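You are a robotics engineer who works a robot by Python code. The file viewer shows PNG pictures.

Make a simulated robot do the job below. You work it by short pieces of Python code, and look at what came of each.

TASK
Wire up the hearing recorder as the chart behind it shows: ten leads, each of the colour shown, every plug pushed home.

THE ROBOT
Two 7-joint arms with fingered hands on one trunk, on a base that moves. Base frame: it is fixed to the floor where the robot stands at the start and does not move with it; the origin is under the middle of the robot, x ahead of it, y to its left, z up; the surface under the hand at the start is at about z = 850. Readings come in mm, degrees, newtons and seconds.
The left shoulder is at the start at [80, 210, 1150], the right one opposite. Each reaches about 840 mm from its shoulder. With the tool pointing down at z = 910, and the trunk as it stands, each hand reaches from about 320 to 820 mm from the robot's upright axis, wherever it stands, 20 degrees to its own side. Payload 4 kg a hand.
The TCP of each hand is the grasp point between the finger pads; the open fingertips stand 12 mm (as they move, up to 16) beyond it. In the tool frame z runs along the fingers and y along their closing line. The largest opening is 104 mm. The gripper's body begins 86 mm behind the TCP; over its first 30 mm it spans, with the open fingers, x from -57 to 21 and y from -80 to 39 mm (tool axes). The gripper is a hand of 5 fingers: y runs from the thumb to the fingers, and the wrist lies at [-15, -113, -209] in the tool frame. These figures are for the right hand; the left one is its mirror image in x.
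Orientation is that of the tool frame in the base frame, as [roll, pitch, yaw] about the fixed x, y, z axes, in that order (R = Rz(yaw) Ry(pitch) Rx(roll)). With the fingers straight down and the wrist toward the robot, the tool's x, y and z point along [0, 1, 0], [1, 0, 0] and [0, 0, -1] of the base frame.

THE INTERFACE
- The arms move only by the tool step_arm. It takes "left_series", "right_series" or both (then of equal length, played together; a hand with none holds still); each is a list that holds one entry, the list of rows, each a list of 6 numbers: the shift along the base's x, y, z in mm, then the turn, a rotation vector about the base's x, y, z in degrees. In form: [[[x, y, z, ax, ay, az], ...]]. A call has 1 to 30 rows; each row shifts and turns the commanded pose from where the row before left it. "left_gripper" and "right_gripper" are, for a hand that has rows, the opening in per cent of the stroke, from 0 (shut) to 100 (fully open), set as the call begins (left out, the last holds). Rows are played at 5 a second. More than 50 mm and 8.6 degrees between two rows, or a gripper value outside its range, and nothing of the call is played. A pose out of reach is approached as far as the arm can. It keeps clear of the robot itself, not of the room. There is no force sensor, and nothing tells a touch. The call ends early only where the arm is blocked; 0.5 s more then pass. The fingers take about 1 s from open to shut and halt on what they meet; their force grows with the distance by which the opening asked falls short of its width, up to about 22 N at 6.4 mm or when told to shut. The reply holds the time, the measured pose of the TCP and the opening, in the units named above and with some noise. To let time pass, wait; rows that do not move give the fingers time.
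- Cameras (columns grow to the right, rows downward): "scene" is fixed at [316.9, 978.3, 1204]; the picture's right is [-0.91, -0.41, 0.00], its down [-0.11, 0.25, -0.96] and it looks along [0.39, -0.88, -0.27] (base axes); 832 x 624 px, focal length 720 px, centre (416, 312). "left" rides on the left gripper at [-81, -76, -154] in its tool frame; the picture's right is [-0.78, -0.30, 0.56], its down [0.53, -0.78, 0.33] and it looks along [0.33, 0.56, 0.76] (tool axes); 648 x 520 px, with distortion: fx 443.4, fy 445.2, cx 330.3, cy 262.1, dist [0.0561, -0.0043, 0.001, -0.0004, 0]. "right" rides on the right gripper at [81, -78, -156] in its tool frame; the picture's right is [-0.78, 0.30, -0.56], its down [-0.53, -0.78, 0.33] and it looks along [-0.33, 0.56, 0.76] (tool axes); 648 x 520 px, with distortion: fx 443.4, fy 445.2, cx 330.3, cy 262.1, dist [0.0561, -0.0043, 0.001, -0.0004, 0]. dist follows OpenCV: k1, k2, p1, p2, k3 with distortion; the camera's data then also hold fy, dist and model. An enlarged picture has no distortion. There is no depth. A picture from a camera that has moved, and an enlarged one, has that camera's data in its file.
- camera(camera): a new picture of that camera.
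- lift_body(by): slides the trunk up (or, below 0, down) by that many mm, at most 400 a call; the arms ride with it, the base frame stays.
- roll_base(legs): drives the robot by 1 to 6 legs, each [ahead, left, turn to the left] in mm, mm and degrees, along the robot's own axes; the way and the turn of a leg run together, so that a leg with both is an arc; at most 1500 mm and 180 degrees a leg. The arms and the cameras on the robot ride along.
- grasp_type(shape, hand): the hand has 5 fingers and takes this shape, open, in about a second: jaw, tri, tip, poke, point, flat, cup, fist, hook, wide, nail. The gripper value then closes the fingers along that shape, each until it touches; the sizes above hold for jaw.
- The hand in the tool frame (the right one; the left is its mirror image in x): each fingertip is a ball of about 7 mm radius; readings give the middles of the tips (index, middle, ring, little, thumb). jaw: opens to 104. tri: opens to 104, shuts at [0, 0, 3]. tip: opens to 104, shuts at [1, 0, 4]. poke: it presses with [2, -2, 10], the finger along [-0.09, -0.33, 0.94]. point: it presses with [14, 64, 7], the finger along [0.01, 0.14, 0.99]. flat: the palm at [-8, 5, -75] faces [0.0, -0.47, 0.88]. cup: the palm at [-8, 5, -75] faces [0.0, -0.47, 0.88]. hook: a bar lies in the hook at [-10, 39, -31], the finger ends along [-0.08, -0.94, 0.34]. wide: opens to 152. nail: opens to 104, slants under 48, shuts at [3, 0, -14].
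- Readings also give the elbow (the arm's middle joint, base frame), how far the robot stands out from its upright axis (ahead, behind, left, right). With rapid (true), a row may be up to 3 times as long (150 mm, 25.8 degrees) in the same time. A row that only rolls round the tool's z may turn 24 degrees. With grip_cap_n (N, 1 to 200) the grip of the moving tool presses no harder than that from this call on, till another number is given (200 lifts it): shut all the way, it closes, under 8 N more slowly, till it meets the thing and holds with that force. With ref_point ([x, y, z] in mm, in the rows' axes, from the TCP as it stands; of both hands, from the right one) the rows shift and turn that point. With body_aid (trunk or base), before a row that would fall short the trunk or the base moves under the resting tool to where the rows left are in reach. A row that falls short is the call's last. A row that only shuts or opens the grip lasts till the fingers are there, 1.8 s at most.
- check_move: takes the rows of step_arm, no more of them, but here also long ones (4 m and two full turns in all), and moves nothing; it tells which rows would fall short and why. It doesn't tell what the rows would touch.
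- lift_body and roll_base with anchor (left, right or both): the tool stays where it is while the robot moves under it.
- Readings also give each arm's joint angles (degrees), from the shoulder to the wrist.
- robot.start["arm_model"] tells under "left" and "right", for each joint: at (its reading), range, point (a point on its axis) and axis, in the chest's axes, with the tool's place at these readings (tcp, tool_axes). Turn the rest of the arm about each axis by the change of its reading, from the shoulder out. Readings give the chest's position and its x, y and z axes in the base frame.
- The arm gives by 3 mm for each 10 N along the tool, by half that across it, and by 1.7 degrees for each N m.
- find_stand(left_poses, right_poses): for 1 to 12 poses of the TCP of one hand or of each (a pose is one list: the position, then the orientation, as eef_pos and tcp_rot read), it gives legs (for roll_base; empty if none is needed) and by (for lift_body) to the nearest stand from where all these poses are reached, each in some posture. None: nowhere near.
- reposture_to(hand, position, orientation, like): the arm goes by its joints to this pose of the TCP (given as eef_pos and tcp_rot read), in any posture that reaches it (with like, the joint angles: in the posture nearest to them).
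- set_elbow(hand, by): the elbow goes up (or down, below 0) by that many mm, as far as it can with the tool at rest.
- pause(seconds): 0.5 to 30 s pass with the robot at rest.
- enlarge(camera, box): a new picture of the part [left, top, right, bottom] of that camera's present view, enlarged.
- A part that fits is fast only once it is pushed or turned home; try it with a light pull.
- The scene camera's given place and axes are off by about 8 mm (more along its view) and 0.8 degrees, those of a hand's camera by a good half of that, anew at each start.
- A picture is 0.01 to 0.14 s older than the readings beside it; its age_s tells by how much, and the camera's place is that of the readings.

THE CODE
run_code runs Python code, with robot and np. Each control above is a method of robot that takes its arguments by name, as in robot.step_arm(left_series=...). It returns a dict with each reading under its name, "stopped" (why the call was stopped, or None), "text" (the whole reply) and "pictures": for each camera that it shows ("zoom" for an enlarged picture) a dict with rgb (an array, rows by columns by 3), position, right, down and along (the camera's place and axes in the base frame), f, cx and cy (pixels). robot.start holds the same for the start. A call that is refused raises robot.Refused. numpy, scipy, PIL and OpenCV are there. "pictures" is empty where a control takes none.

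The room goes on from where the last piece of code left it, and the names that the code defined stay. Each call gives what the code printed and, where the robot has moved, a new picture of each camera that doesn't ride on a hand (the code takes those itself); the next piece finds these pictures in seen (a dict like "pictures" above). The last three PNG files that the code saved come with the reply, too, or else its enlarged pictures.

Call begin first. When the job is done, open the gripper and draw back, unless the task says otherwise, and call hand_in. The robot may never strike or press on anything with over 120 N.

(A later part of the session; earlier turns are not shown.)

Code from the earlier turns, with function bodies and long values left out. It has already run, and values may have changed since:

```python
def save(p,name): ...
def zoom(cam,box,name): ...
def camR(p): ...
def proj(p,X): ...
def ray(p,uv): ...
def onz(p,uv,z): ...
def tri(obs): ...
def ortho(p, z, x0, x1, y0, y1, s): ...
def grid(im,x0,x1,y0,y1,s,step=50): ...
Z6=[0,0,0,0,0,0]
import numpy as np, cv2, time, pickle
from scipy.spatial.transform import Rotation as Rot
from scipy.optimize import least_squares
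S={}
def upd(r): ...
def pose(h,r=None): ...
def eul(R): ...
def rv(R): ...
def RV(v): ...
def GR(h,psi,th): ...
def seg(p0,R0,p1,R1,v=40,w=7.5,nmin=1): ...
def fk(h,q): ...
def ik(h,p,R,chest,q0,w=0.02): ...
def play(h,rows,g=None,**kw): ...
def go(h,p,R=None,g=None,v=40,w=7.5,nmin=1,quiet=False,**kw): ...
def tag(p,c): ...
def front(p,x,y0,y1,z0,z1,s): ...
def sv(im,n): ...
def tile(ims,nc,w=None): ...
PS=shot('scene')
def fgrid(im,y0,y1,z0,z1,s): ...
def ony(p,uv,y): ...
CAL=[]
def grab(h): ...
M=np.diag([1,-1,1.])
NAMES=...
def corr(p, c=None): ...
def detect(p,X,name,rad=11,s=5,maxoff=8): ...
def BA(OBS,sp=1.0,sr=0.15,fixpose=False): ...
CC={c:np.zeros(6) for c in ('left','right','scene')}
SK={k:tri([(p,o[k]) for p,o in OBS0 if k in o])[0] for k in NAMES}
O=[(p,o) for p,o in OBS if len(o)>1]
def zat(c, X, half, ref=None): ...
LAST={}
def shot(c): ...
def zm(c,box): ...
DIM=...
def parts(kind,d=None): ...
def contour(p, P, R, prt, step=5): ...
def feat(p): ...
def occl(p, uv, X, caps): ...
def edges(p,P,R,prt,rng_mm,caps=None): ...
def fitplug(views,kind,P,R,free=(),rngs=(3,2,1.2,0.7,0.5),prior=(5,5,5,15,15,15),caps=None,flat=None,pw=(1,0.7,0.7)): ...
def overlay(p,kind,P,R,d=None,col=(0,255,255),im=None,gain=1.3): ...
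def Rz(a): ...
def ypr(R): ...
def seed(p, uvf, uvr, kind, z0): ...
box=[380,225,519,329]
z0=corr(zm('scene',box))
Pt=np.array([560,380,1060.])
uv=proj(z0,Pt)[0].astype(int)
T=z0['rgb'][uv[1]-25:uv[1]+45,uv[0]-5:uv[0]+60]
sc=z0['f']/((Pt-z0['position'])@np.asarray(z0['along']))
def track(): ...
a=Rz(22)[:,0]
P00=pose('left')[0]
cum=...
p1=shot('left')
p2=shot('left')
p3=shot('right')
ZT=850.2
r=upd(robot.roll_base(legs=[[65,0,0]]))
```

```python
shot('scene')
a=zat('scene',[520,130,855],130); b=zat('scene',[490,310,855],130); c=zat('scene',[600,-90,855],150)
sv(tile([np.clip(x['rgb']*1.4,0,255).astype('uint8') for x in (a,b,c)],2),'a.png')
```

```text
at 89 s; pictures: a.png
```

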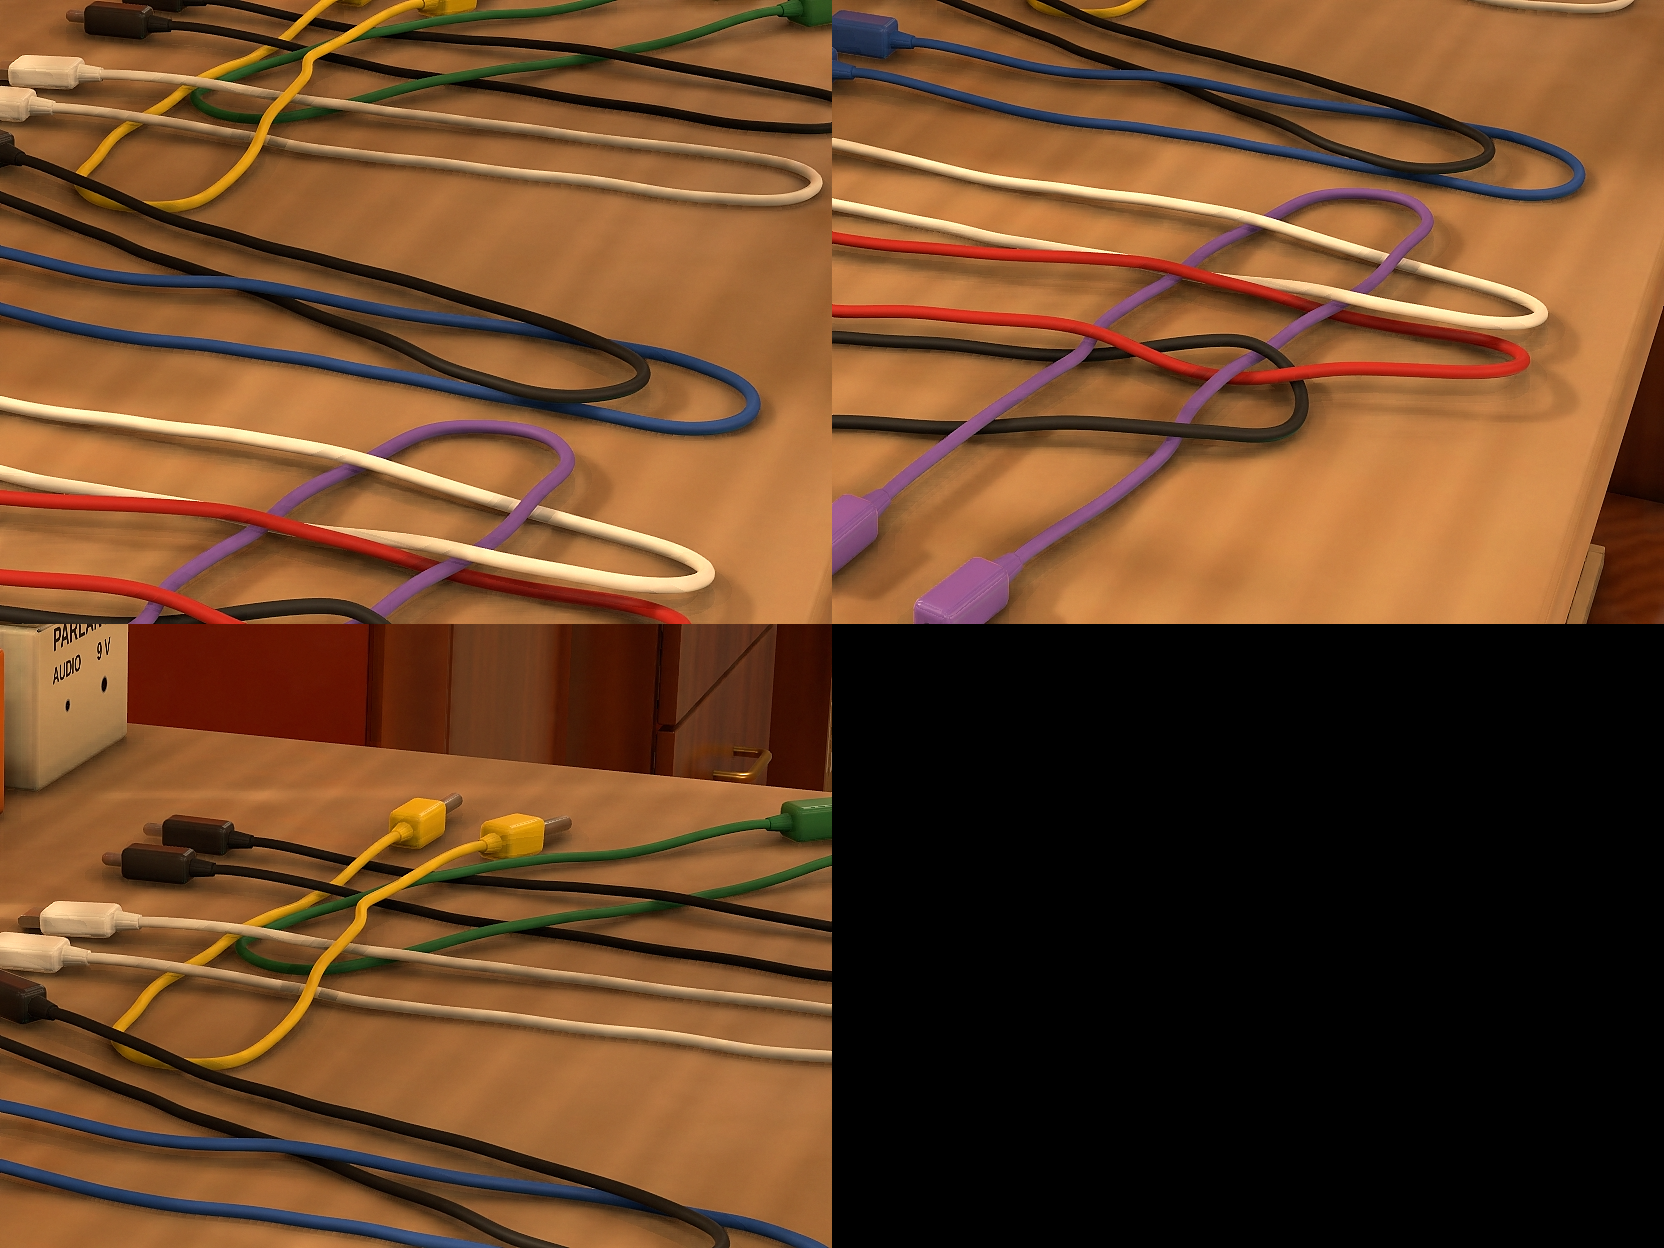

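```python
lib6=r'''
def xf(y): return np.polyval(XFIT,y)
def patch(p,y0,y1,z0,z1,s,valid=None):
    ys=y1-np.arange(int(round((y1-y0)*s)))/s; zs=z1-np.arange(int(round((z1-z0)*s)))/s
    Y,Z=np.meshgrid(ys,zs); P=np.c_[xf(Y.ravel()),Y.ravel(),Z.ravel()]
    uv=proj(p,P).astype('float32'); c=(P-np.asarray(p['position']))@camR(p)
    uv[(c[:,2]<=1)|(np.hypot(c[:,0],c[:,1])>1.3*c[:,2])]=-10
    U,V=uv[:,0].reshape(Y.shape),uv[:,1].reshape(Y.shape); H,W=p['rgb'].shape[:2]
    ok=(U>1)&(U<W-2)&(V>1)&(V<H-2)
    if valid is not None: ok&=cv2.remap(valid,U,V,cv2.INTER_NEAREST)>0
    return cv2.remap(p['rgb'],U,V,cv2.INTER_CUBIC),ok
def gray(im): return im.astype('float32').sum(2)/3
def marks(q,rad=4,thr=0.8):
    out=[]; s=3
    for k,(yc,zc,hw,hh,T) in TPL.items():
        X=np.array([xf(yc),yc,zc]); D=X-q['position']
        if D@np.asarray(q['along'])<40: continue
        uv=proj(q,X)[0]; H,W=q['rgb'].shape[:2]
        if not(0<uv[0]<W and 0<uv[1]<H): continue
        im,ok=patch(q,yc-hw-rad,yc+hw+rad,zc-hh-rad,zc+hh+rad,s)
        if ok.mean()<0.97: continue
        m=cv2.matchTemplate(cv2.GaussianBlur(gray(im),(0,0),1.5),T,cv2.TM_CCOEFF_NORMED); j,i=np.unravel_index(m.argmax(),m.shape)
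        if m.max()<thr or j in(0,m.shape[0]-1) or i in(0,m.shape[1]-1): continue
        di=0.5*(m[j,i-1]-m[j,i+1])/(m[j,i-1]-2*m[j,i]+m[j,i+1]); dj=0.5*(m[j-1,i]-m[j+1,i])/(m[j-1,i]-2*m[j,i]+m[j+1,i])
        y=yc+rad-(i+di)/s; z=zc+rad-(j+dj)/s
        out.append((k,X,proj(q,[xf(y),y,z])[0],float(m.max())))
    return out
def reg(ps,near=None,verbose=False):
    # ps: pictures of one camera at one moment; gives the correction on top of CC
    qs=[corr(p) for p in ps]; ms=[marks(q) for q in qs]
    n=sum(len(m) for m in ms)
    if n==0: return np.zeros(6),0,0
    def ap(q,d):
        q=dict(q); q['corr']=False; return corr(q,d)
    def f(d):
        r=[]
        for q,m in zip(qs,ms):
            if not m: continue
            X=np.array([a[1] for a in m]); dist=(X-q['position'])@np.asarray(q['along'])
            sg=np.hypot(0.12*q['f']/dist,0.15)
            if near is not None: sg=sg*(1+np.linalg.norm(X-near,axis=1)/250)
            r.append(((proj(ap(q,d),X)-np.array([a[2] for a in m]))/sg[:,None]).ravel())
        r=np.concatenate(r); r=np.sign(r)*np.sqrt(4*np.log1p(r*r/4))
        return np.r_[r,d/np.array([.8,.8,.8,.12,.12,.12])]
    s=least_squares(f,np.zeros(6),max_nfev=20); rms=float(np.sqrt((s.fun[:-6]**2).mean()))
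    if verbose: print('reg',ps[0]['cam'],s.x,[a[0] for m in ms for a in m],round(rms,2))
    return s.x,n,rms
def apd(p,d):
    q=dict(corr(p)); q['corr']=False; q=corr(q,d); q['d']=d; return q
REG={}
def look(c,near=None,verbose=False):
    p=shot(c); d=np.zeros(6)
    if c!='scene':
        d,n,rms=reg([p],near,verbose); REG[c]=(d,n,rms)
    q=apd(p,d); LAST[c]=q; return q
def zat(c,X,half):
    q=corr(LAST[c]); uv=proj(q,X)[0]; d=(np.asarray(X)-q['position'])@np.asarray(q['along'])
    H,W=q['rgb'].shape[:2]; hw=min(max(half*q['f']/d,W/12.),W/2); hh=hw*H/W
    u=np.clip(uv[0],hw,W-hw); v=np.clip(uv[1],hh,H-hh)
    return apd(zm(c,[u-hw,v-hh,u+hw,v+hh]),q.get('d',np.zeros(6)))
'''
open('lib6.py','w').write(lib6); exec(lib6)
low=[k for k in NAMES if SK[k][2]<900]
XFIT=np.polyfit([SK[k][1] for k in low],[SK[k][0] for k in low],1); print(XFIT)
xx,per=BA(O,fixpose=False); DP=xx[78:].reshape(-1,6)
mk=np.ones((520,648),'uint8'); cv2.fillPoly(mk,[np.array([[0,290],[120,205],[180,172],[245,175],[365,300],[345,340],[385,355],[385,410],[300,460],[190,440],[150,520],[0,520]])],0)
MASK={'left':mk,'right':np.ascontiguousarray(mk[:,::-1])}
MASK['right']=np.ones((520,648),'uint8'); cv2.fillPoly(MASK['right'],[np.array([[648,270],[540,190],[480,165],[425,170],[305,310],[320,350],[275,380],[275,430],[370,495],[490,470],[520,520],[648,520]])],0)
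B=(-350,600,845,1000,3); acc=0; wsum=0
for (p,o),d in zip(O,DP):
    if p['cam']=='scene': continue
    q=corr(p,CC[p['cam']]+d); im,ok=patch(q,*B,valid=MASK[p['cam']])
    ys=B[1]-np.arange(im.shape[1])/3; D=np.c_[xf(ys),ys,np.full(len(ys),900)]-q['position']; dist=np.linalg.norm(D,axis=1)
    w=((D[:,0]/dist)/dist*400)**8*ok*1.0
    acc=acc+im*w[...,None]; wsum=wsum+w
TEX=(acc/np.maximum(wsum,1e-12)[...,None]).astype('uint8')
im=fgrid(TEX,*B); sv(np.vstack([im[:,:1425],im[:,1425:]]),'a.png')
```

```text
[ -0.   808.03]
at 89 s; pictures: a.png
```

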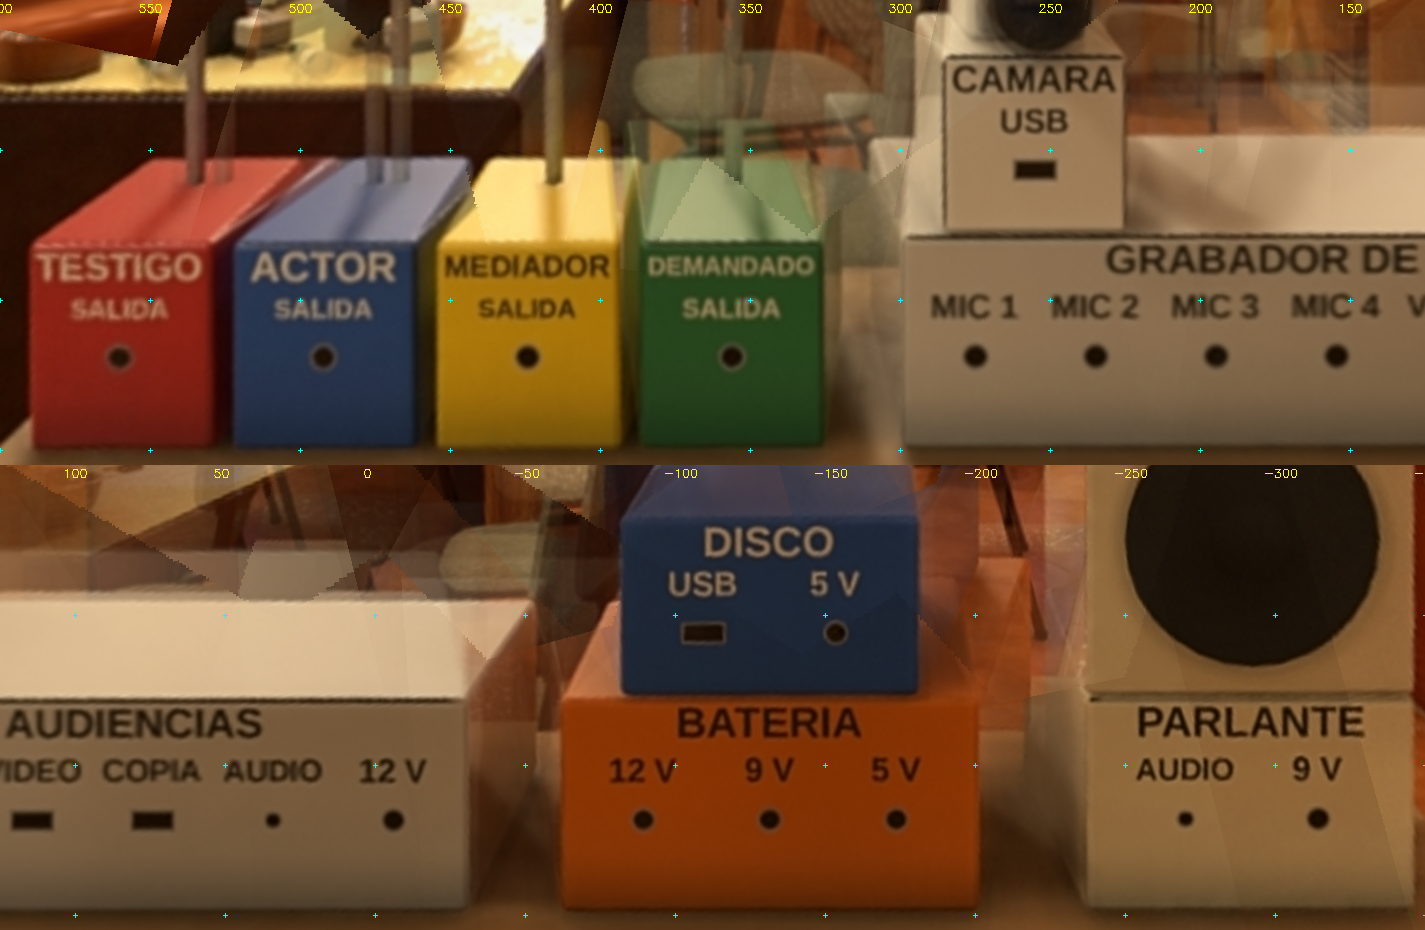

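```python
TPL={}
G=cv2.GaussianBlur(gray(TEX),(0,0),1.5)
def addt(k,yc,zc,hw,hh):
    u=int(round((600-(yc+hw))*3)); v=int(round((1000-(zc+hh))*3))
    T=G[v:v+int(6*hh),u:u+int(6*hw)].copy()
    TPL[k]=(600-u/3-hw,1000-v/3-hh,hw,hh,T)
for k in NAMES:
    addt('l'+k,SK[k][1],SK[k][2]+16.5,15,6)
    addt('s'+k,SK[k][1],SK[k][2],9,7)
for k in ['TES','ACT','MED','DEM','CAM']:
    for j,dy in enumerate((-12,12)): addt('t%d'%j+k,SK[k][1]+dy,SK[k][2]+30.5,12,6)
for y in [215,185,150,115,85,55,-115,-145,-270,-310]: addt('t%d'%y,y,913.8,15,6)
addt('tD1',-120,974.5,12,6); addt('tD2',-142,974.5,12,6)
pickle.dump((CC,SK,TPL,XFIT,DIM),open('cal2.pkl','wb'))
for p in CAL[::3]: reg([p],verbose=True)
def zt(y): return 851.2-0.0016*(y-200)
DIM['jack'].update(L=27.5,W=14.5,H=14.5,r=2.5,PL=29.5,RL=9.6,r1=3.9,r2=2.65)
DIM['dc'].update(L=27.5,W=12.7,H=12.7,r=2.5,PL=9.3,RL=9.6,r1=3.9,r2=2.65)
DIM['usb'].update(L=27.3,W=17.2,H=10.2,r=2.8,PL=9.6,RL=9.6,r1=3.9,r2=2.65)
DIM['mini'].update(L=27.5,W=12,H=12,r=2.5,PL=15,RL=9.6,r1=3.9,r2=2.65)
go('right',[690,-135,960],GR('right',0,45),g=25)
print(S['right_elbow'])
go('left',[600,180,1080],GR('left',0,25))
pl=look('left',verbose=True); pr=look('right',verbose=True)
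sv(tile([pl['rgb'],pr['rgb']],2),'a.png')
```

```text
reg left [-0.02  0.15  0.51  0.14 -0.05 -0.07] ['lACT', 'sACT', 'lMED', 'sMED', 'lDEM', 'sDEM', 'lMIC1', 'sMIC1', 'lMIC2', 'sMIC2', 'lMIC3', 'sMIC3', 'lMIC4', 'sMIC4', 'lVIDEO', 'sVIDEO', 'lCOPIA', 'sCOPIA', 'lCAM', 'sCAM', 't0ACT', 't1ACT', 't0MED', 't1MED', 't0DEM', 't1DEM', 't0CAM', 't1CAM', 't215', 't185', 't150', 't115', 't85'] 0.23
reg left [ 0.05 -1.4   0.02 -0.08 -0.09  0.08] ['lMIC1', 'sMIC1', 'lMIC2', 'sMIC2', 'sMIC4', 'sVIDEO', 'sCOPIA', 'lAUDIO', 'sAUDIO', 'lG12', 'sG12', 'lB12', 'sB12', 'lB9', 'sB9', 'lB5', 'sB5', 'sPAUD', 'lP9', 'sP9', 'lCAM', 'sCAM', 'lDUSB', 'sDUSB', 'lD5', 'sD5', 't0CAM', 't1CAM', 't150', 't-115', 't-145', 'tD1', 'tD2'] 0.46
reg right [ 0.18 -0.39 -0.57  0.06  0.02  0.03] ['lB12', 'sB12', 'lB9', 'sB9', 'lB5', 'sB5', 'lPAUD', 'sPAUD', 'lP9', 'sP9', 'lDUSB', 'sDUSB', 'lD5', 'sD5', 't-115', 't-145', 't-270', 't-310', 'tD1', 'tD2'] 0.19
reg right [-0.16 -0.9   0.16  0.01  0.05 -0.07] ['lDEM', 'sDEM', 'lMIC1', 'sMIC1', 'lMIC2', 'sMIC2', 'lMIC3', 'sMIC3', 'lMIC4', 'sMIC4', 'lVIDEO', 'sVIDEO', 'lCOPIA', 'sCOPIA', 'lAUDIO', 'sAUDIO', 'lG12', 'sG12', 'lB12', 'sB12', 'lB9', 'sB9', 'lCAM', 'sCAM', 'lDUSB', 'sDUSB', 't0DEM', 't1DEM', 't0CAM', 't1CAM', 't215', 't185', 't150', 't115', 't85', 't55', 't-115', 'tD1'] 0.34
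right at [ 690.2 -134.3  962.1] err [0.2 0.7 2.1] [ 0.07 -0.4  -0.23] w 26.7 q [ 47.  70. -74.  88.  81. -50. -74.]
[321.4, -428.1, 1037.9]
left at [ 603.7  180.  1077.5] err [ 3.7  0.  -2.5] [-0.09 -0.2  -0.04] w 13.6 q [ 50.  85. -57.  87. 101. -82. -61.]
reg left [-0.35 -0.48  0.67 -0.06 -0.14  0.08] ['lMIC3', 'sMIC3', 'lMIC4', 'sMIC4', 'sVIDEO', 'lCOPIA', 'sCOPIA', 'sAUDIO', 'sG12', 'lB12', 'sB12', 'lB9', 'sB9', 'lB5', 'sB5', 'sPAUD', 'sDUSB', 'lD5', 'sD5', 't215', 't185', 't150', 't-115', 'tD2'] 0.4
reg right [-1.33 -0.12 -0.33  0.03 -0.04 -0.02] ['sMED', 'lDEM', 'sDEM', 'lMIC1', 'sMIC1', 'lMIC2', 'sMIC2', 'lMIC3', 'sMIC3', 'lMIC4', 'sMIC4', 'lVIDEO', 'sVIDEO', 'lCOPIA', 'sCOPIA', 'lAUDIO', 'sAUDIO', 'lG12', 'sG12', 'lB12', 'sB12', 'lB9', 'sB9', 'lB5', 'sB5', 'lCAM', 'sCAM', 't0MED', 't0DEM', 't1DEM', 't0CAM', 't1CAM', 't215', 't185', 't150', 't115', 't85', 't55', 't-145'] 0.48
at 94 s; pictures: scene, a.png
```

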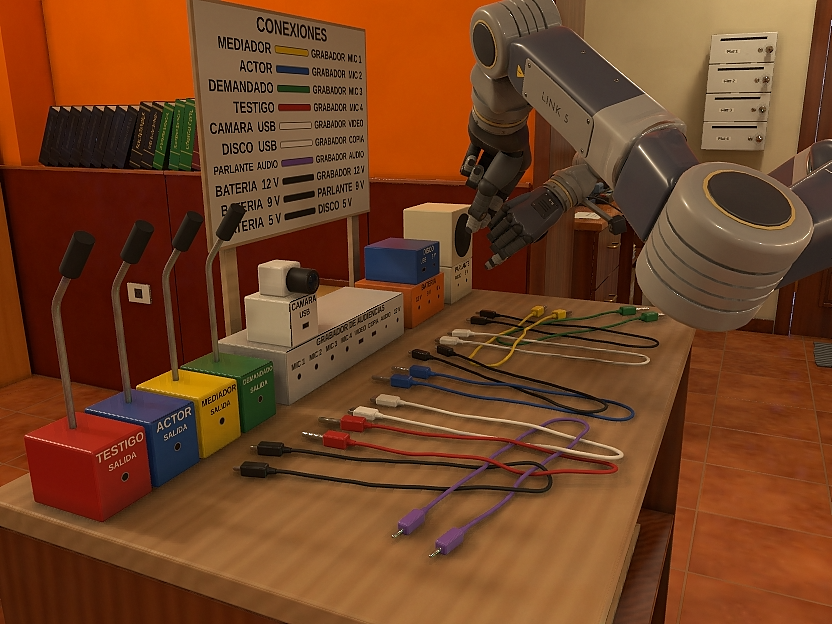

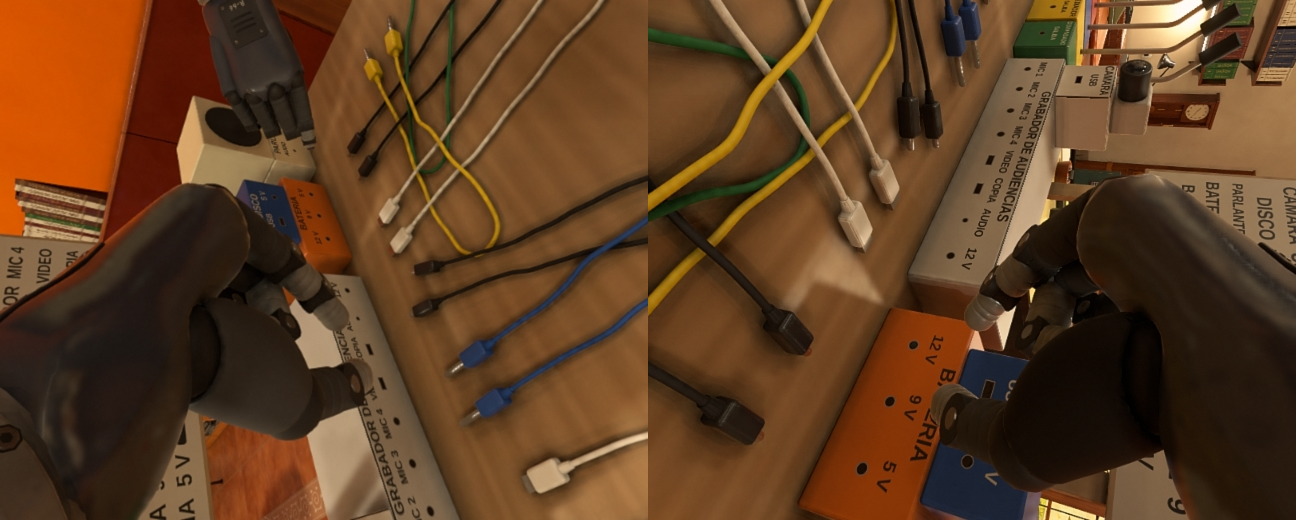

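```python
MS={'left':[],'right':[]}
for (p,o),d in zip(O,DP):
    if p['cam']=='scene': continue
    q=corr(p,CC[p['cam']]+d); P,R=p['tcp']; MS[p['cam']].append((R.T@(q['position']-P),R.T@camR(q)))
MT={}
def mounts():
    for h in MS:
        t=np.array([m[0] for m in MS[h]]); r=Rot.from_matrix(np.array([m[1] for m in MS[h]])); MT[h]=(t.mean(0),r.mean().as_matrix())
        print(h,len(t),t.mean(0),t.std(0),(r*r.mean().inv()).as_rotvec(degrees=True).std(0))
mounts()
def camtcp(h,q):
    R=camR(q)@MT[h][1].T; return q['position']-R@MT[h][0],R
print(camtcp('right',pr)[0],pose('right')[0]); print(camtcp('left',pl)[0],pose('left')[0])
look('scene')
P,R,l=seed(pr,(160,352),(119,310),'dc',zt(-135)); print(P,ypr(R),l)
V=[zat(c,P-R[:,0]*14,35) for c in ('right','left','scene')]
P,R,d,inl=fitplug(V,'dc',P,R,prior=(5,5,5,2,2,15),pw=(1,0.3,0.7)); print(P,ypr(R),inl,P[2]-6.35)
sv(tile([overlay(v,'dc',P,R) for v in V],3,520),'a.png')
```

```text
left 7 [ -84.01  -82.58 -165.24] [1.14 0.48 0.71] [0.09 0.09 0.09]
right 7 [  77.72  -72.81 -150.49] [0.99 0.56 0.83] [0.06 0.09 0.03]
[ 688.9  -135.55  960.47] [ 689.9 -134.8  962.2]
[ 602.97  180.52 1077.52] [ 603.7  180.  1077.5]
[ 728.33 -136.31  858.09] [-0.31  0.    0.  ] 43.78842748233204
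[ 729.9  -135.76  856.27] [-0.85  1.55  1.55] [(90, 96), (9, 39), (67, 103)] 849.917472132997
at 94 s; pictures: a.png
```

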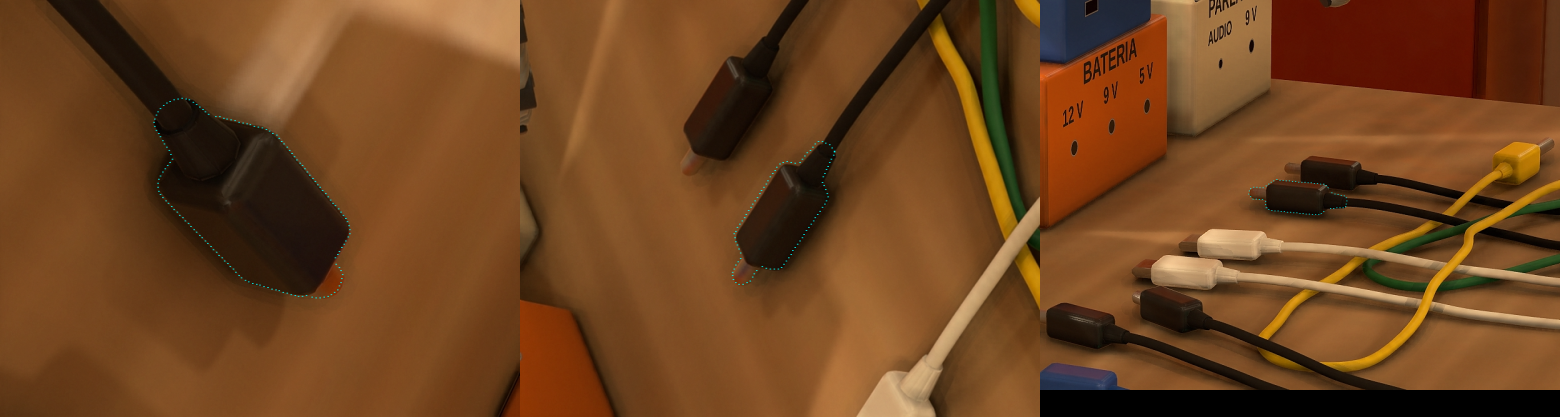

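```python
def zt(y): return 850.1-0.0012*(y+100)
def fuse(h,q):
    Pc,Rc=camtcp(h,q); Pr,Rr=pose(h)
    return Pc*0.75+Pr*0.25, RV(rv(Rr@Rc.T)*0.25)@Rc
def drawtips(im,p,h,P,R):
    for t in (S[h+'_fingertips'][0],S[h+'_fingertips'][4]):
        X=P+R@np.array(t); u=proj(p,X)[0]
        cv2.circle(im,(int(u[0]),int(u[1])),int(7*p['f']/((X-p['position'])@np.asarray(p['along']))),(255,0,255),1)
    return im
def nudge(h,dp,dr=(0,0,0),g=None,n=1,**kw):
    row=[float(x)/n for x in list(dp)+list(dr)]
    return play(h,[row]*n,g,**kw)
PP,PR_=P.copy(),R.copy(); psi=ypr(R)[0]
T=PP-Rz(psi)[:,0]*(17+2.3); T[2]=zt(T[1])+10
go('right',T+[0,0,18],GR('right',psi,45),g=25,v=25)
pr=look('right',verbose=True); Pt,Rt=fuse('right',pr); print(Pt-T,rv(Rt@GR('right',psi,45).T))
V=[zat(c,PP-R[:,0]*14+[0,0,8],35) for c in ('right','left','scene')]
sv(tile([drawtips(overlay(v,'dc',PP,PR_),v,'right',Pt,Rt) for v in V],3,520),'a.png')
```

```text
right at [ 710.  -134.5  877.7] err [-0.6   0.97 -0.44] [-0.14  0.3   0.61] w 26.7 q [ 45.  62. -78.  78.  81. -42. -85.]
reg right [-1.48  1.22 -0.28  0.01 -0.04 -0.06] ['lDEM', 'sDEM', 'lMIC1', 'sMIC1', 'lMIC2', 'sMIC2', 'lMIC3', 'sMIC3', 'lMIC4', 'sMIC4', 'lVIDEO', 'sVIDEO', 'sCOPIA', 'lCAM', 'sCAM', 't0DEM', 't1DEM', 't0CAM', 't1CAM', 't215', 't185', 't150', 't115'] 0.65
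[-0.7   0.25 16.25] [-0.22  0.22  0.55]
at 96 s; pictures: scene, a.png
```

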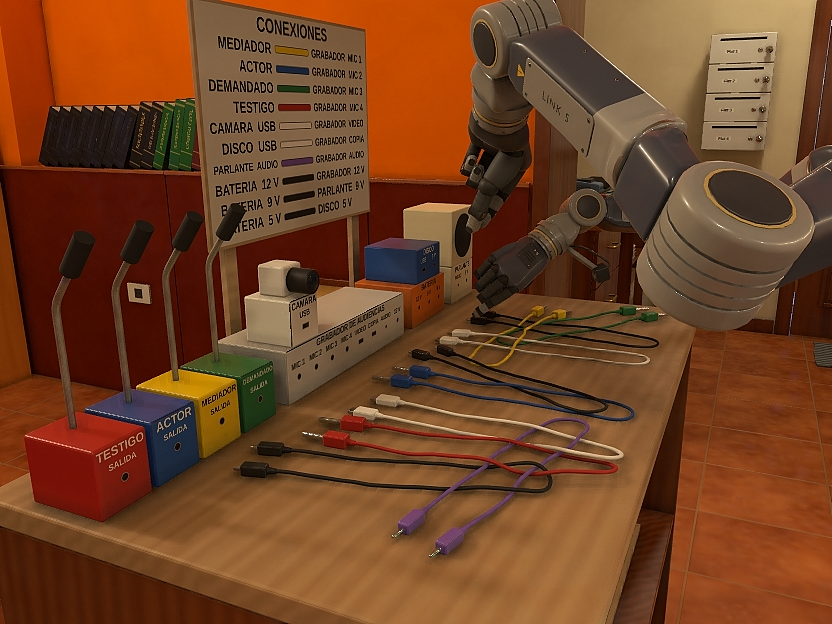

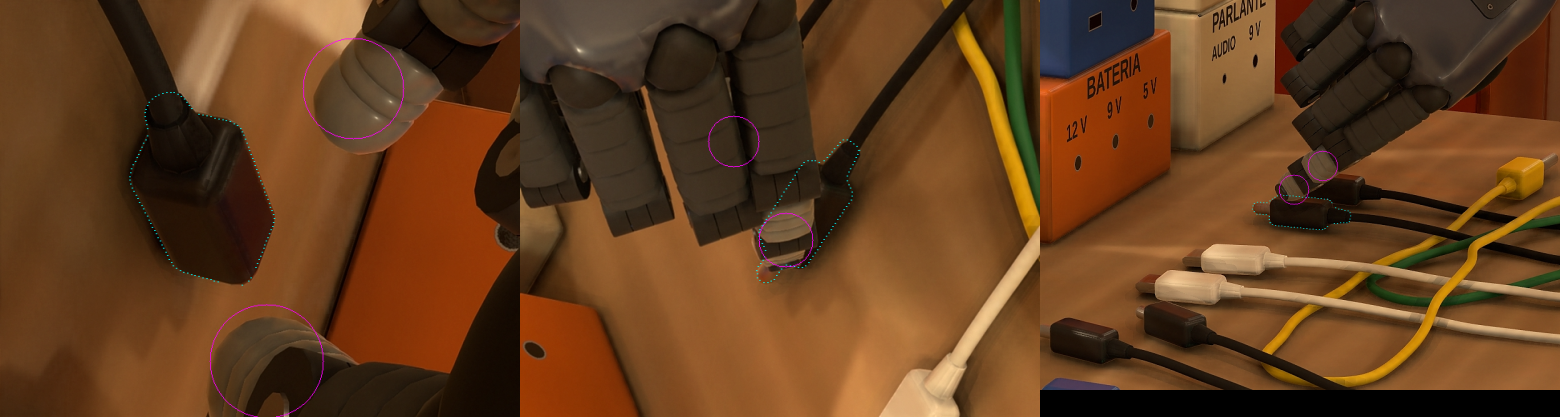

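```python
nudge('right',T-Pt+[0,1,0],rv(GR('right',psi,45)@Rt.T),n=3)
pr=look('right',verbose=True); Pt,Rt=fuse('right',pr); print(Pt-T,pose('right')[0]-T,rv(Rt@GR('right',psi,45).T),S['right_fingertips'])
V=[zat(c,PP-R[:,0]*14,35) for c in ('right','scene')]
sv(tile([drawtips(overlay(v,'dc',PP,PR_),v,'right',Pt,Rt) for v in V],2),'a.png')
```

```text
reg right [-0.76 -0.35  0.19  0.06  0.05 -0.09] ['sDEM', 'lMIC1', 'sMIC1', 'lMIC2', 'sMIC2', 'lMIC3', 'sMIC3', 'lMIC4', 'sMIC4', 'lVIDEO', 'sVIDEO', 'sCOPIA', 'lCAM', 'sCAM', 't0DEM', 't0CAM', 't1CAM', 't215', 't185', 't150', 't115'] 0.7
[-0.99 -0.56  0.1 ] [-1.3  -0.03  0.96] [-0.16  0.3   0.04] [[0.8, 18.7, 4.3], [-8.8, -2.9, -47.5], [-25.2, -6.8, -55.9], [-37.0, -7.5, -61.8], [-0.2, -20.7, 4.0]]
at 97 s; pictures: scene, a.png
```

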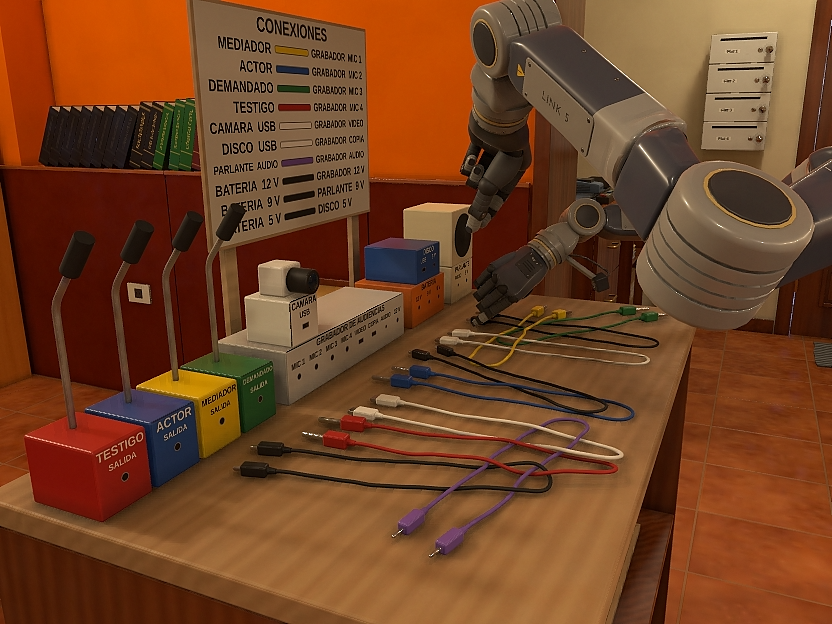

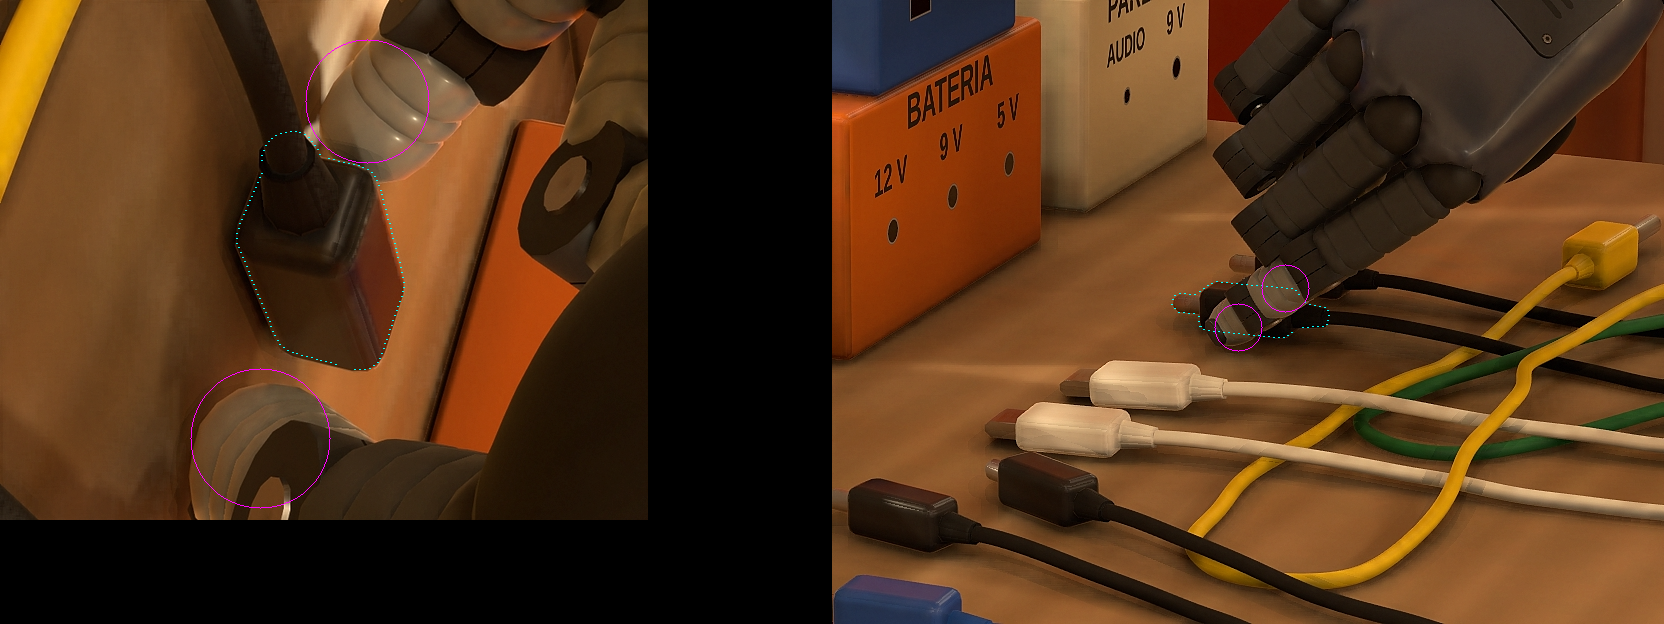

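```python
nudge('right',[0,0.5,-1])
play('right',[Z6]*5,g=0); print(S['right_gripper_width'],S['right_fingertips'])
pr=look('right'); V=[zat(c,PP-R[:,0]*14,35) for c in ('right','scene')]
im1=[overlay(v,'dc',PP,PR_) for v in V]
nudge('right',[0,0,24],n=3); print(S['right_gripper_width'],S['right_fingertips'])
pr=look('right',verbose=True); Pt,Rt=fuse('right',pr)
def capsules(h,P,R):
    f=np.array(S[h+'_fingertips']); i,t=f[0],f[4]
    c=[(i+[0,-1,1],i+[0,9,-16],9.5),(i+[0,9,-16],i+[0,16,-40],10),(t+[0,1,1],t+[0,-9,-20],10),(t+[0,-9,-20],t+[0,-22,-50],12)]
    return [(P+R@a,P+R@b,r) for a,b,r in c]
Pg=PP+[0,0,24]
V=[zat(c,Pg-R[:,0]*14,35) for c in ('right','scene')]
P2,R2,d,inl=fitplug(V,'dc',Pg,PR_,caps=capsules('right',Pt,Rt),pw=(1,0.5,0.7)); print(P2,ypr(R2),inl, Rt.T@(P2-Pt))
sv(tile(im1+[overlay(v,'dc',P2,R2) for v in V],2,648),'a.png')
```

```text
7.5 [[0.7, 8.5, 3.4], [-9.2, -2.8, -52.0], [-25.6, -7.8, -60.2], [-35.6, -8.2, -65.5], [-0.3, -12.6, 1.9]]
7.6 [[1.0, 10.0, 4.0], [-9.6, -2.2, -58.4], [-26.6, -4.5, -66.7], [-37.0, -6.3, -71.2], [0.0, -13.5, 2.9]]
reg right [-0.79 -0.64 -0.07 -0.05  0.   -0.06] ['sDEM', 'lMIC1', 'sMIC1', 'lMIC2', 'sMIC2', 'lMIC3', 'sMIC3', 'lMIC4', 'sMIC4', 'lVIDEO', 'sVIDEO', 'lCOPIA', 'sCOPIA', 'lCAM', 'sCAM', 't0DEM', 't0CAM', 't1CAM', 't215', 't185', 't150', 't115', 't85'] 0.62
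[ 728.97 -137.55  879.14] [-0.11  0.95 -0.15] [(31, 36), (31, 52)] [-11.17  -2.54  15.96]
at 101 s; pictures: scene, a.png
```

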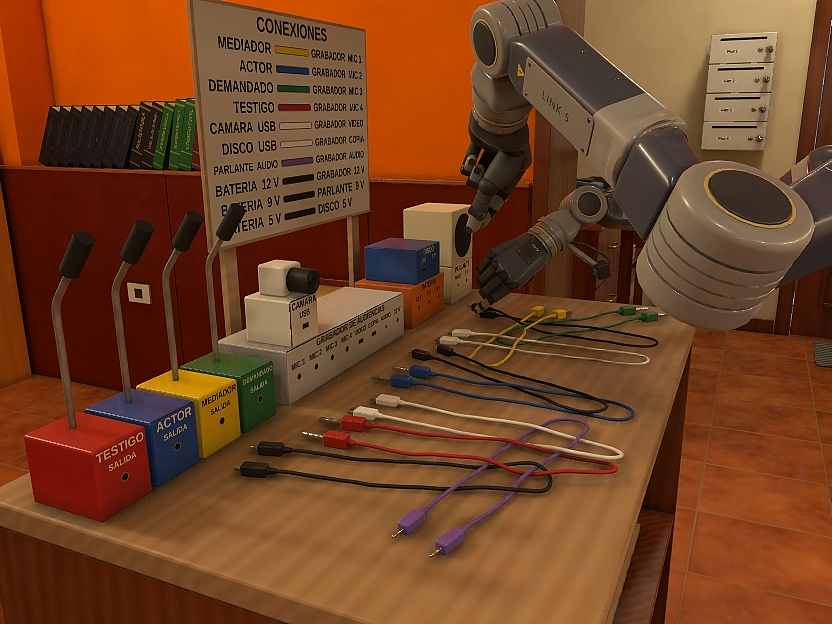

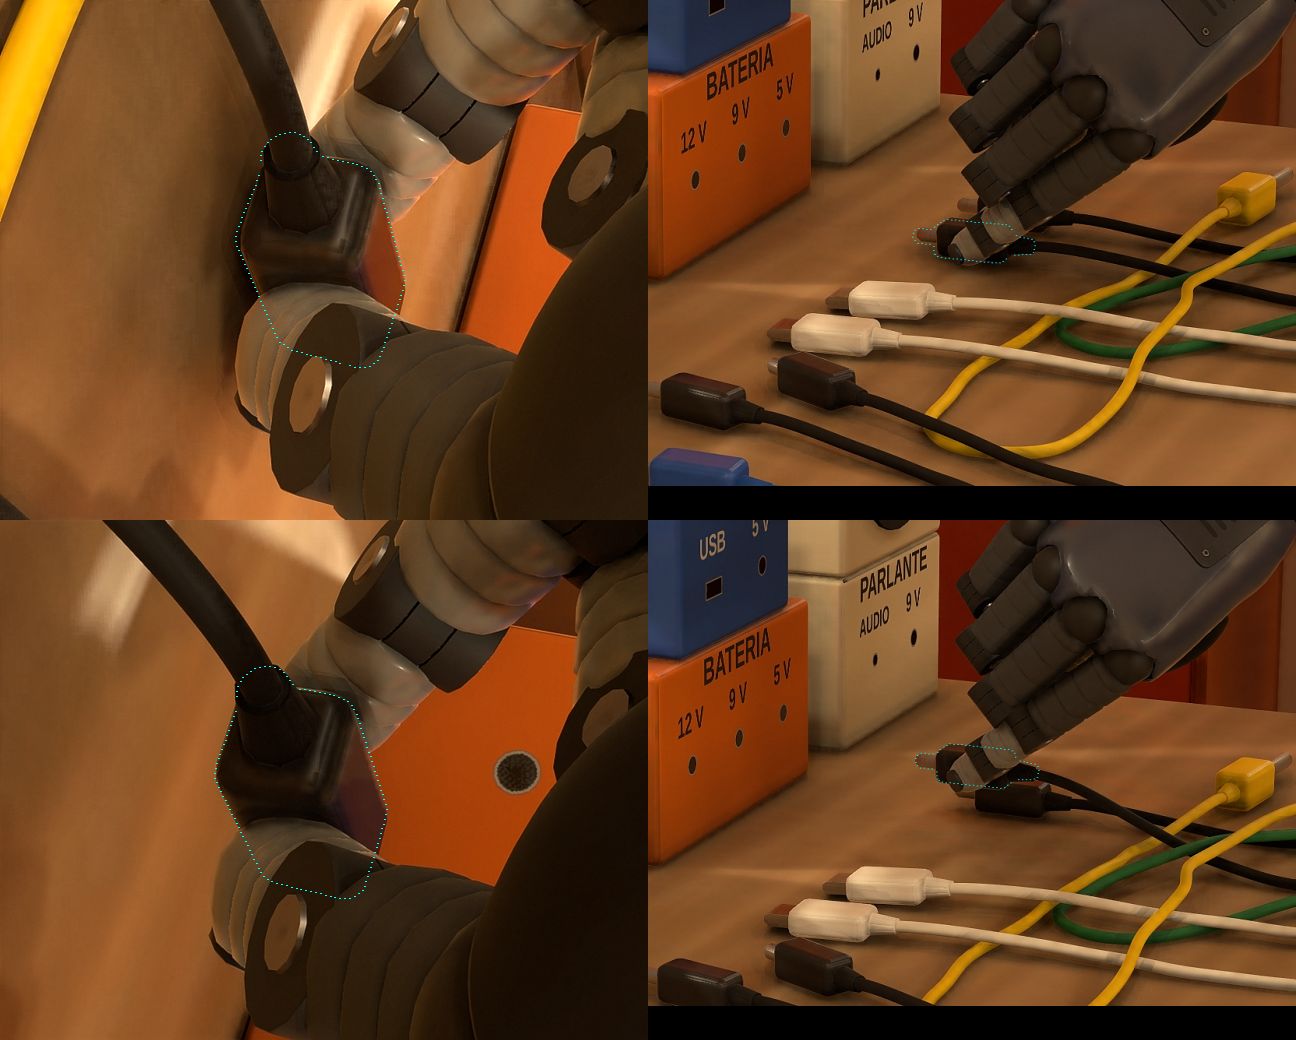

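```python
lib7=r'''
H={}   # held plug: hand -> dict(kind, p, R in the true camera frame)
def sethold(h,kind,P,R,q): H[h]=dict(kind=kind,p=camR(q).T@(P-q['position']),R=camR(q).T@R)
def held(h,q): return q['position']+camR(q)@H[h]['p'],camR(q)@H[h]['R']
LOG=[]
def meas(h,others=('scene',),show='a.png',half=32,rngs=(2,1.2,0.7,0.5),prior=(2,2,2,4,4,4),near=None,update=True):
    kind=H[h]['kind']; P0,R0=held(h,corr(shot(h)))
    d,n,rms=reg([LAST[h]],P0); q=apd(LAST[h],d); LAST[h]=q; REG[h]=(d,n,rms)
    P,R=held(h,q); Pt,Rt=fuse(h,q); c=P+R[:,0]*(DIM[kind]['PL']-37)/2
    for o in others:
        if o!='scene' or o not in LAST: look(o,P)
    V=[zat(h,P-R[:,0]*20,half)]+[zat(o,c,half+6) for o in others]
    P2,R2,dd,inl=fitplug(V,kind,P,R,caps=capsules(h,Pt,Rt),pw=(1,0.6,0.7),rngs=rngs,prior=prior)
    if update: sethold(h,kind,P2,R2,q)
    tip=P2+R2[:,0]*DIM[kind]['PL']
    print('plug',P2,'tip',tip,'ypr',ypr(R2),inl,'moved',P2-P,rv(R2@R.T),'reg',d,n,'w',S[h+'_gripper_width'])
    M.update(P=P2,R=R2,tip=tip,V=V,Pt=Pt,Rt=Rt,q=q)
    if show: sv(tile([overlay(v,kind,P2,R2) for v in V],len(V),640),show)
    return P2,R2
M={}
def place(h,Pn,Rn,v=25,w=7,nmin=1,rot=True):
    # move the hand so that the held plug (as last measured) comes to Pn,Rn
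    P,R,Pt=M['P'],M['R'],M['Pt']; dR=Rn@R.T if rot else np.eye(3)
    Ptn=Pn+dR@(Pt-P)
    rows=seg(Pt,np.eye(3),Ptn,dR,v,w,nmin); r=play(h,rows)
    M.update(P=np.array(Pn,float),R=dR@R,Pt=Ptn,Rt=dR@M['Rt']); return r
EX=np.array([1.,0,0])
'''
open('lib7.py','w').write(lib7); exec(lib7)
sethold('right','dc',P2,R2,pr); M.update(P=P2,R=R2,Pt=Pt,Rt=Rt)
place('right',SK['B9']-EX*(9.3+7),np.eye(3))
meas('right'); print(M['tip']-SK['B9'])
```

```text
plug [ 793.55 -131.46  882.57] tip [ 802.85 -131.64  882.74] ypr [-1.11 -1.04 -1.78] [(32, 35), (41, 65)] moved [-0.01 -0.72  0.21] [-1.79 -0.94 -1.22] reg [-0.76 -0.47  0.7  -0.03 -0.1  -0.07] 19 w 7.8
[-5.27 -0.16  0.75]
at 103 s; pictures: scene, a.png
```

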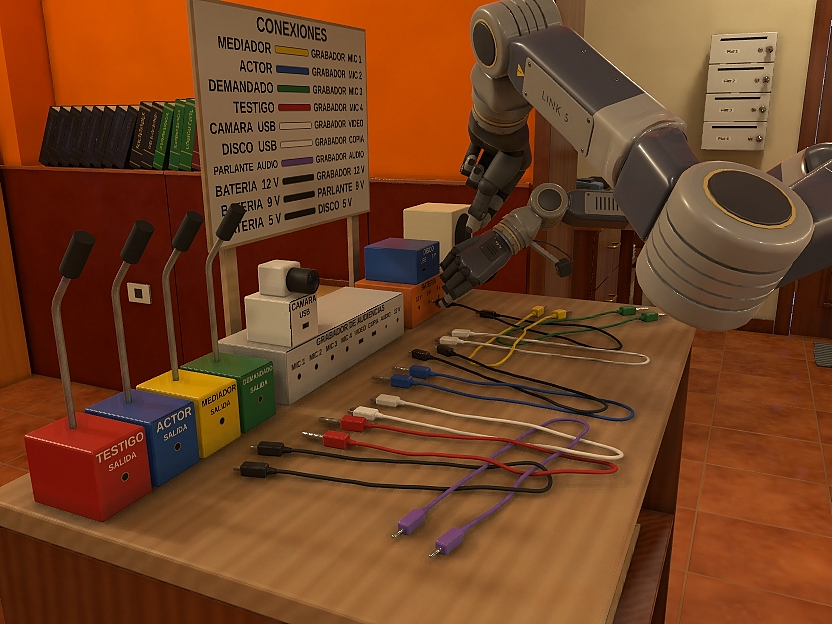

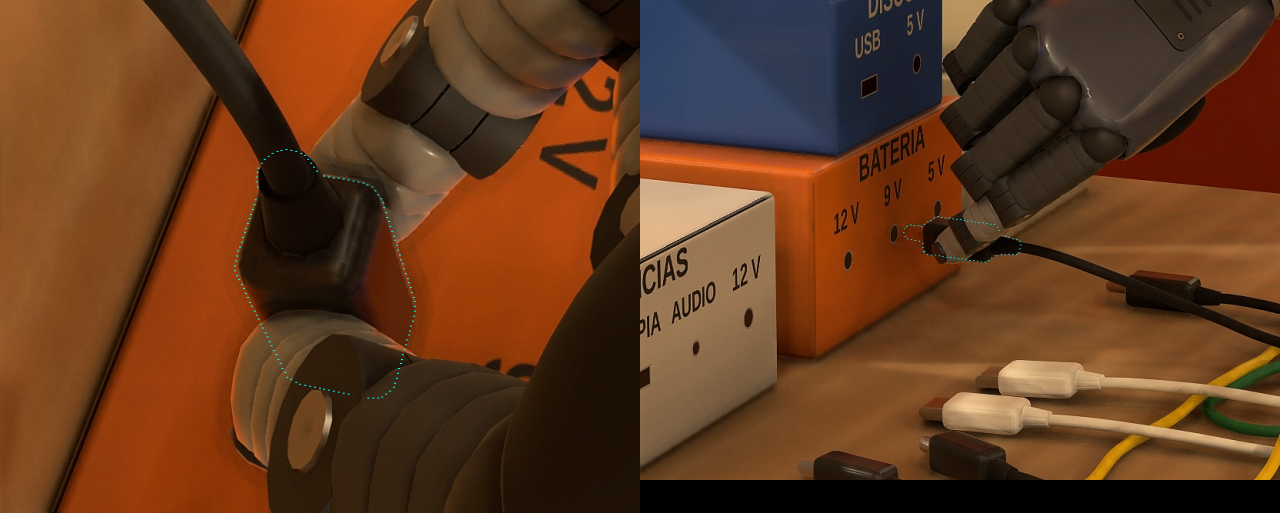

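```python
place('right',SK['B9']-EX*(9.3+2),np.eye(3))
meas('right',others=('scene','left')); print(M['tip']-SK['B9'])
```

```text
plug [ 796.82 -131.67  881.76] tip [ 806.12 -131.87  881.65] ypr [-1.22  0.62  3.66] [(13, 18), (38, 46), (25, 30)] moved [ 0.6   0.08 -1.06] [ 3.68  0.38 -1.08] reg [-0.57  0.09 -0.28  0.02 -0.01 -0.04] 19 w 7.8
[-2.01 -0.38 -0.34]
at 104 s; pictures: scene, a.png
```

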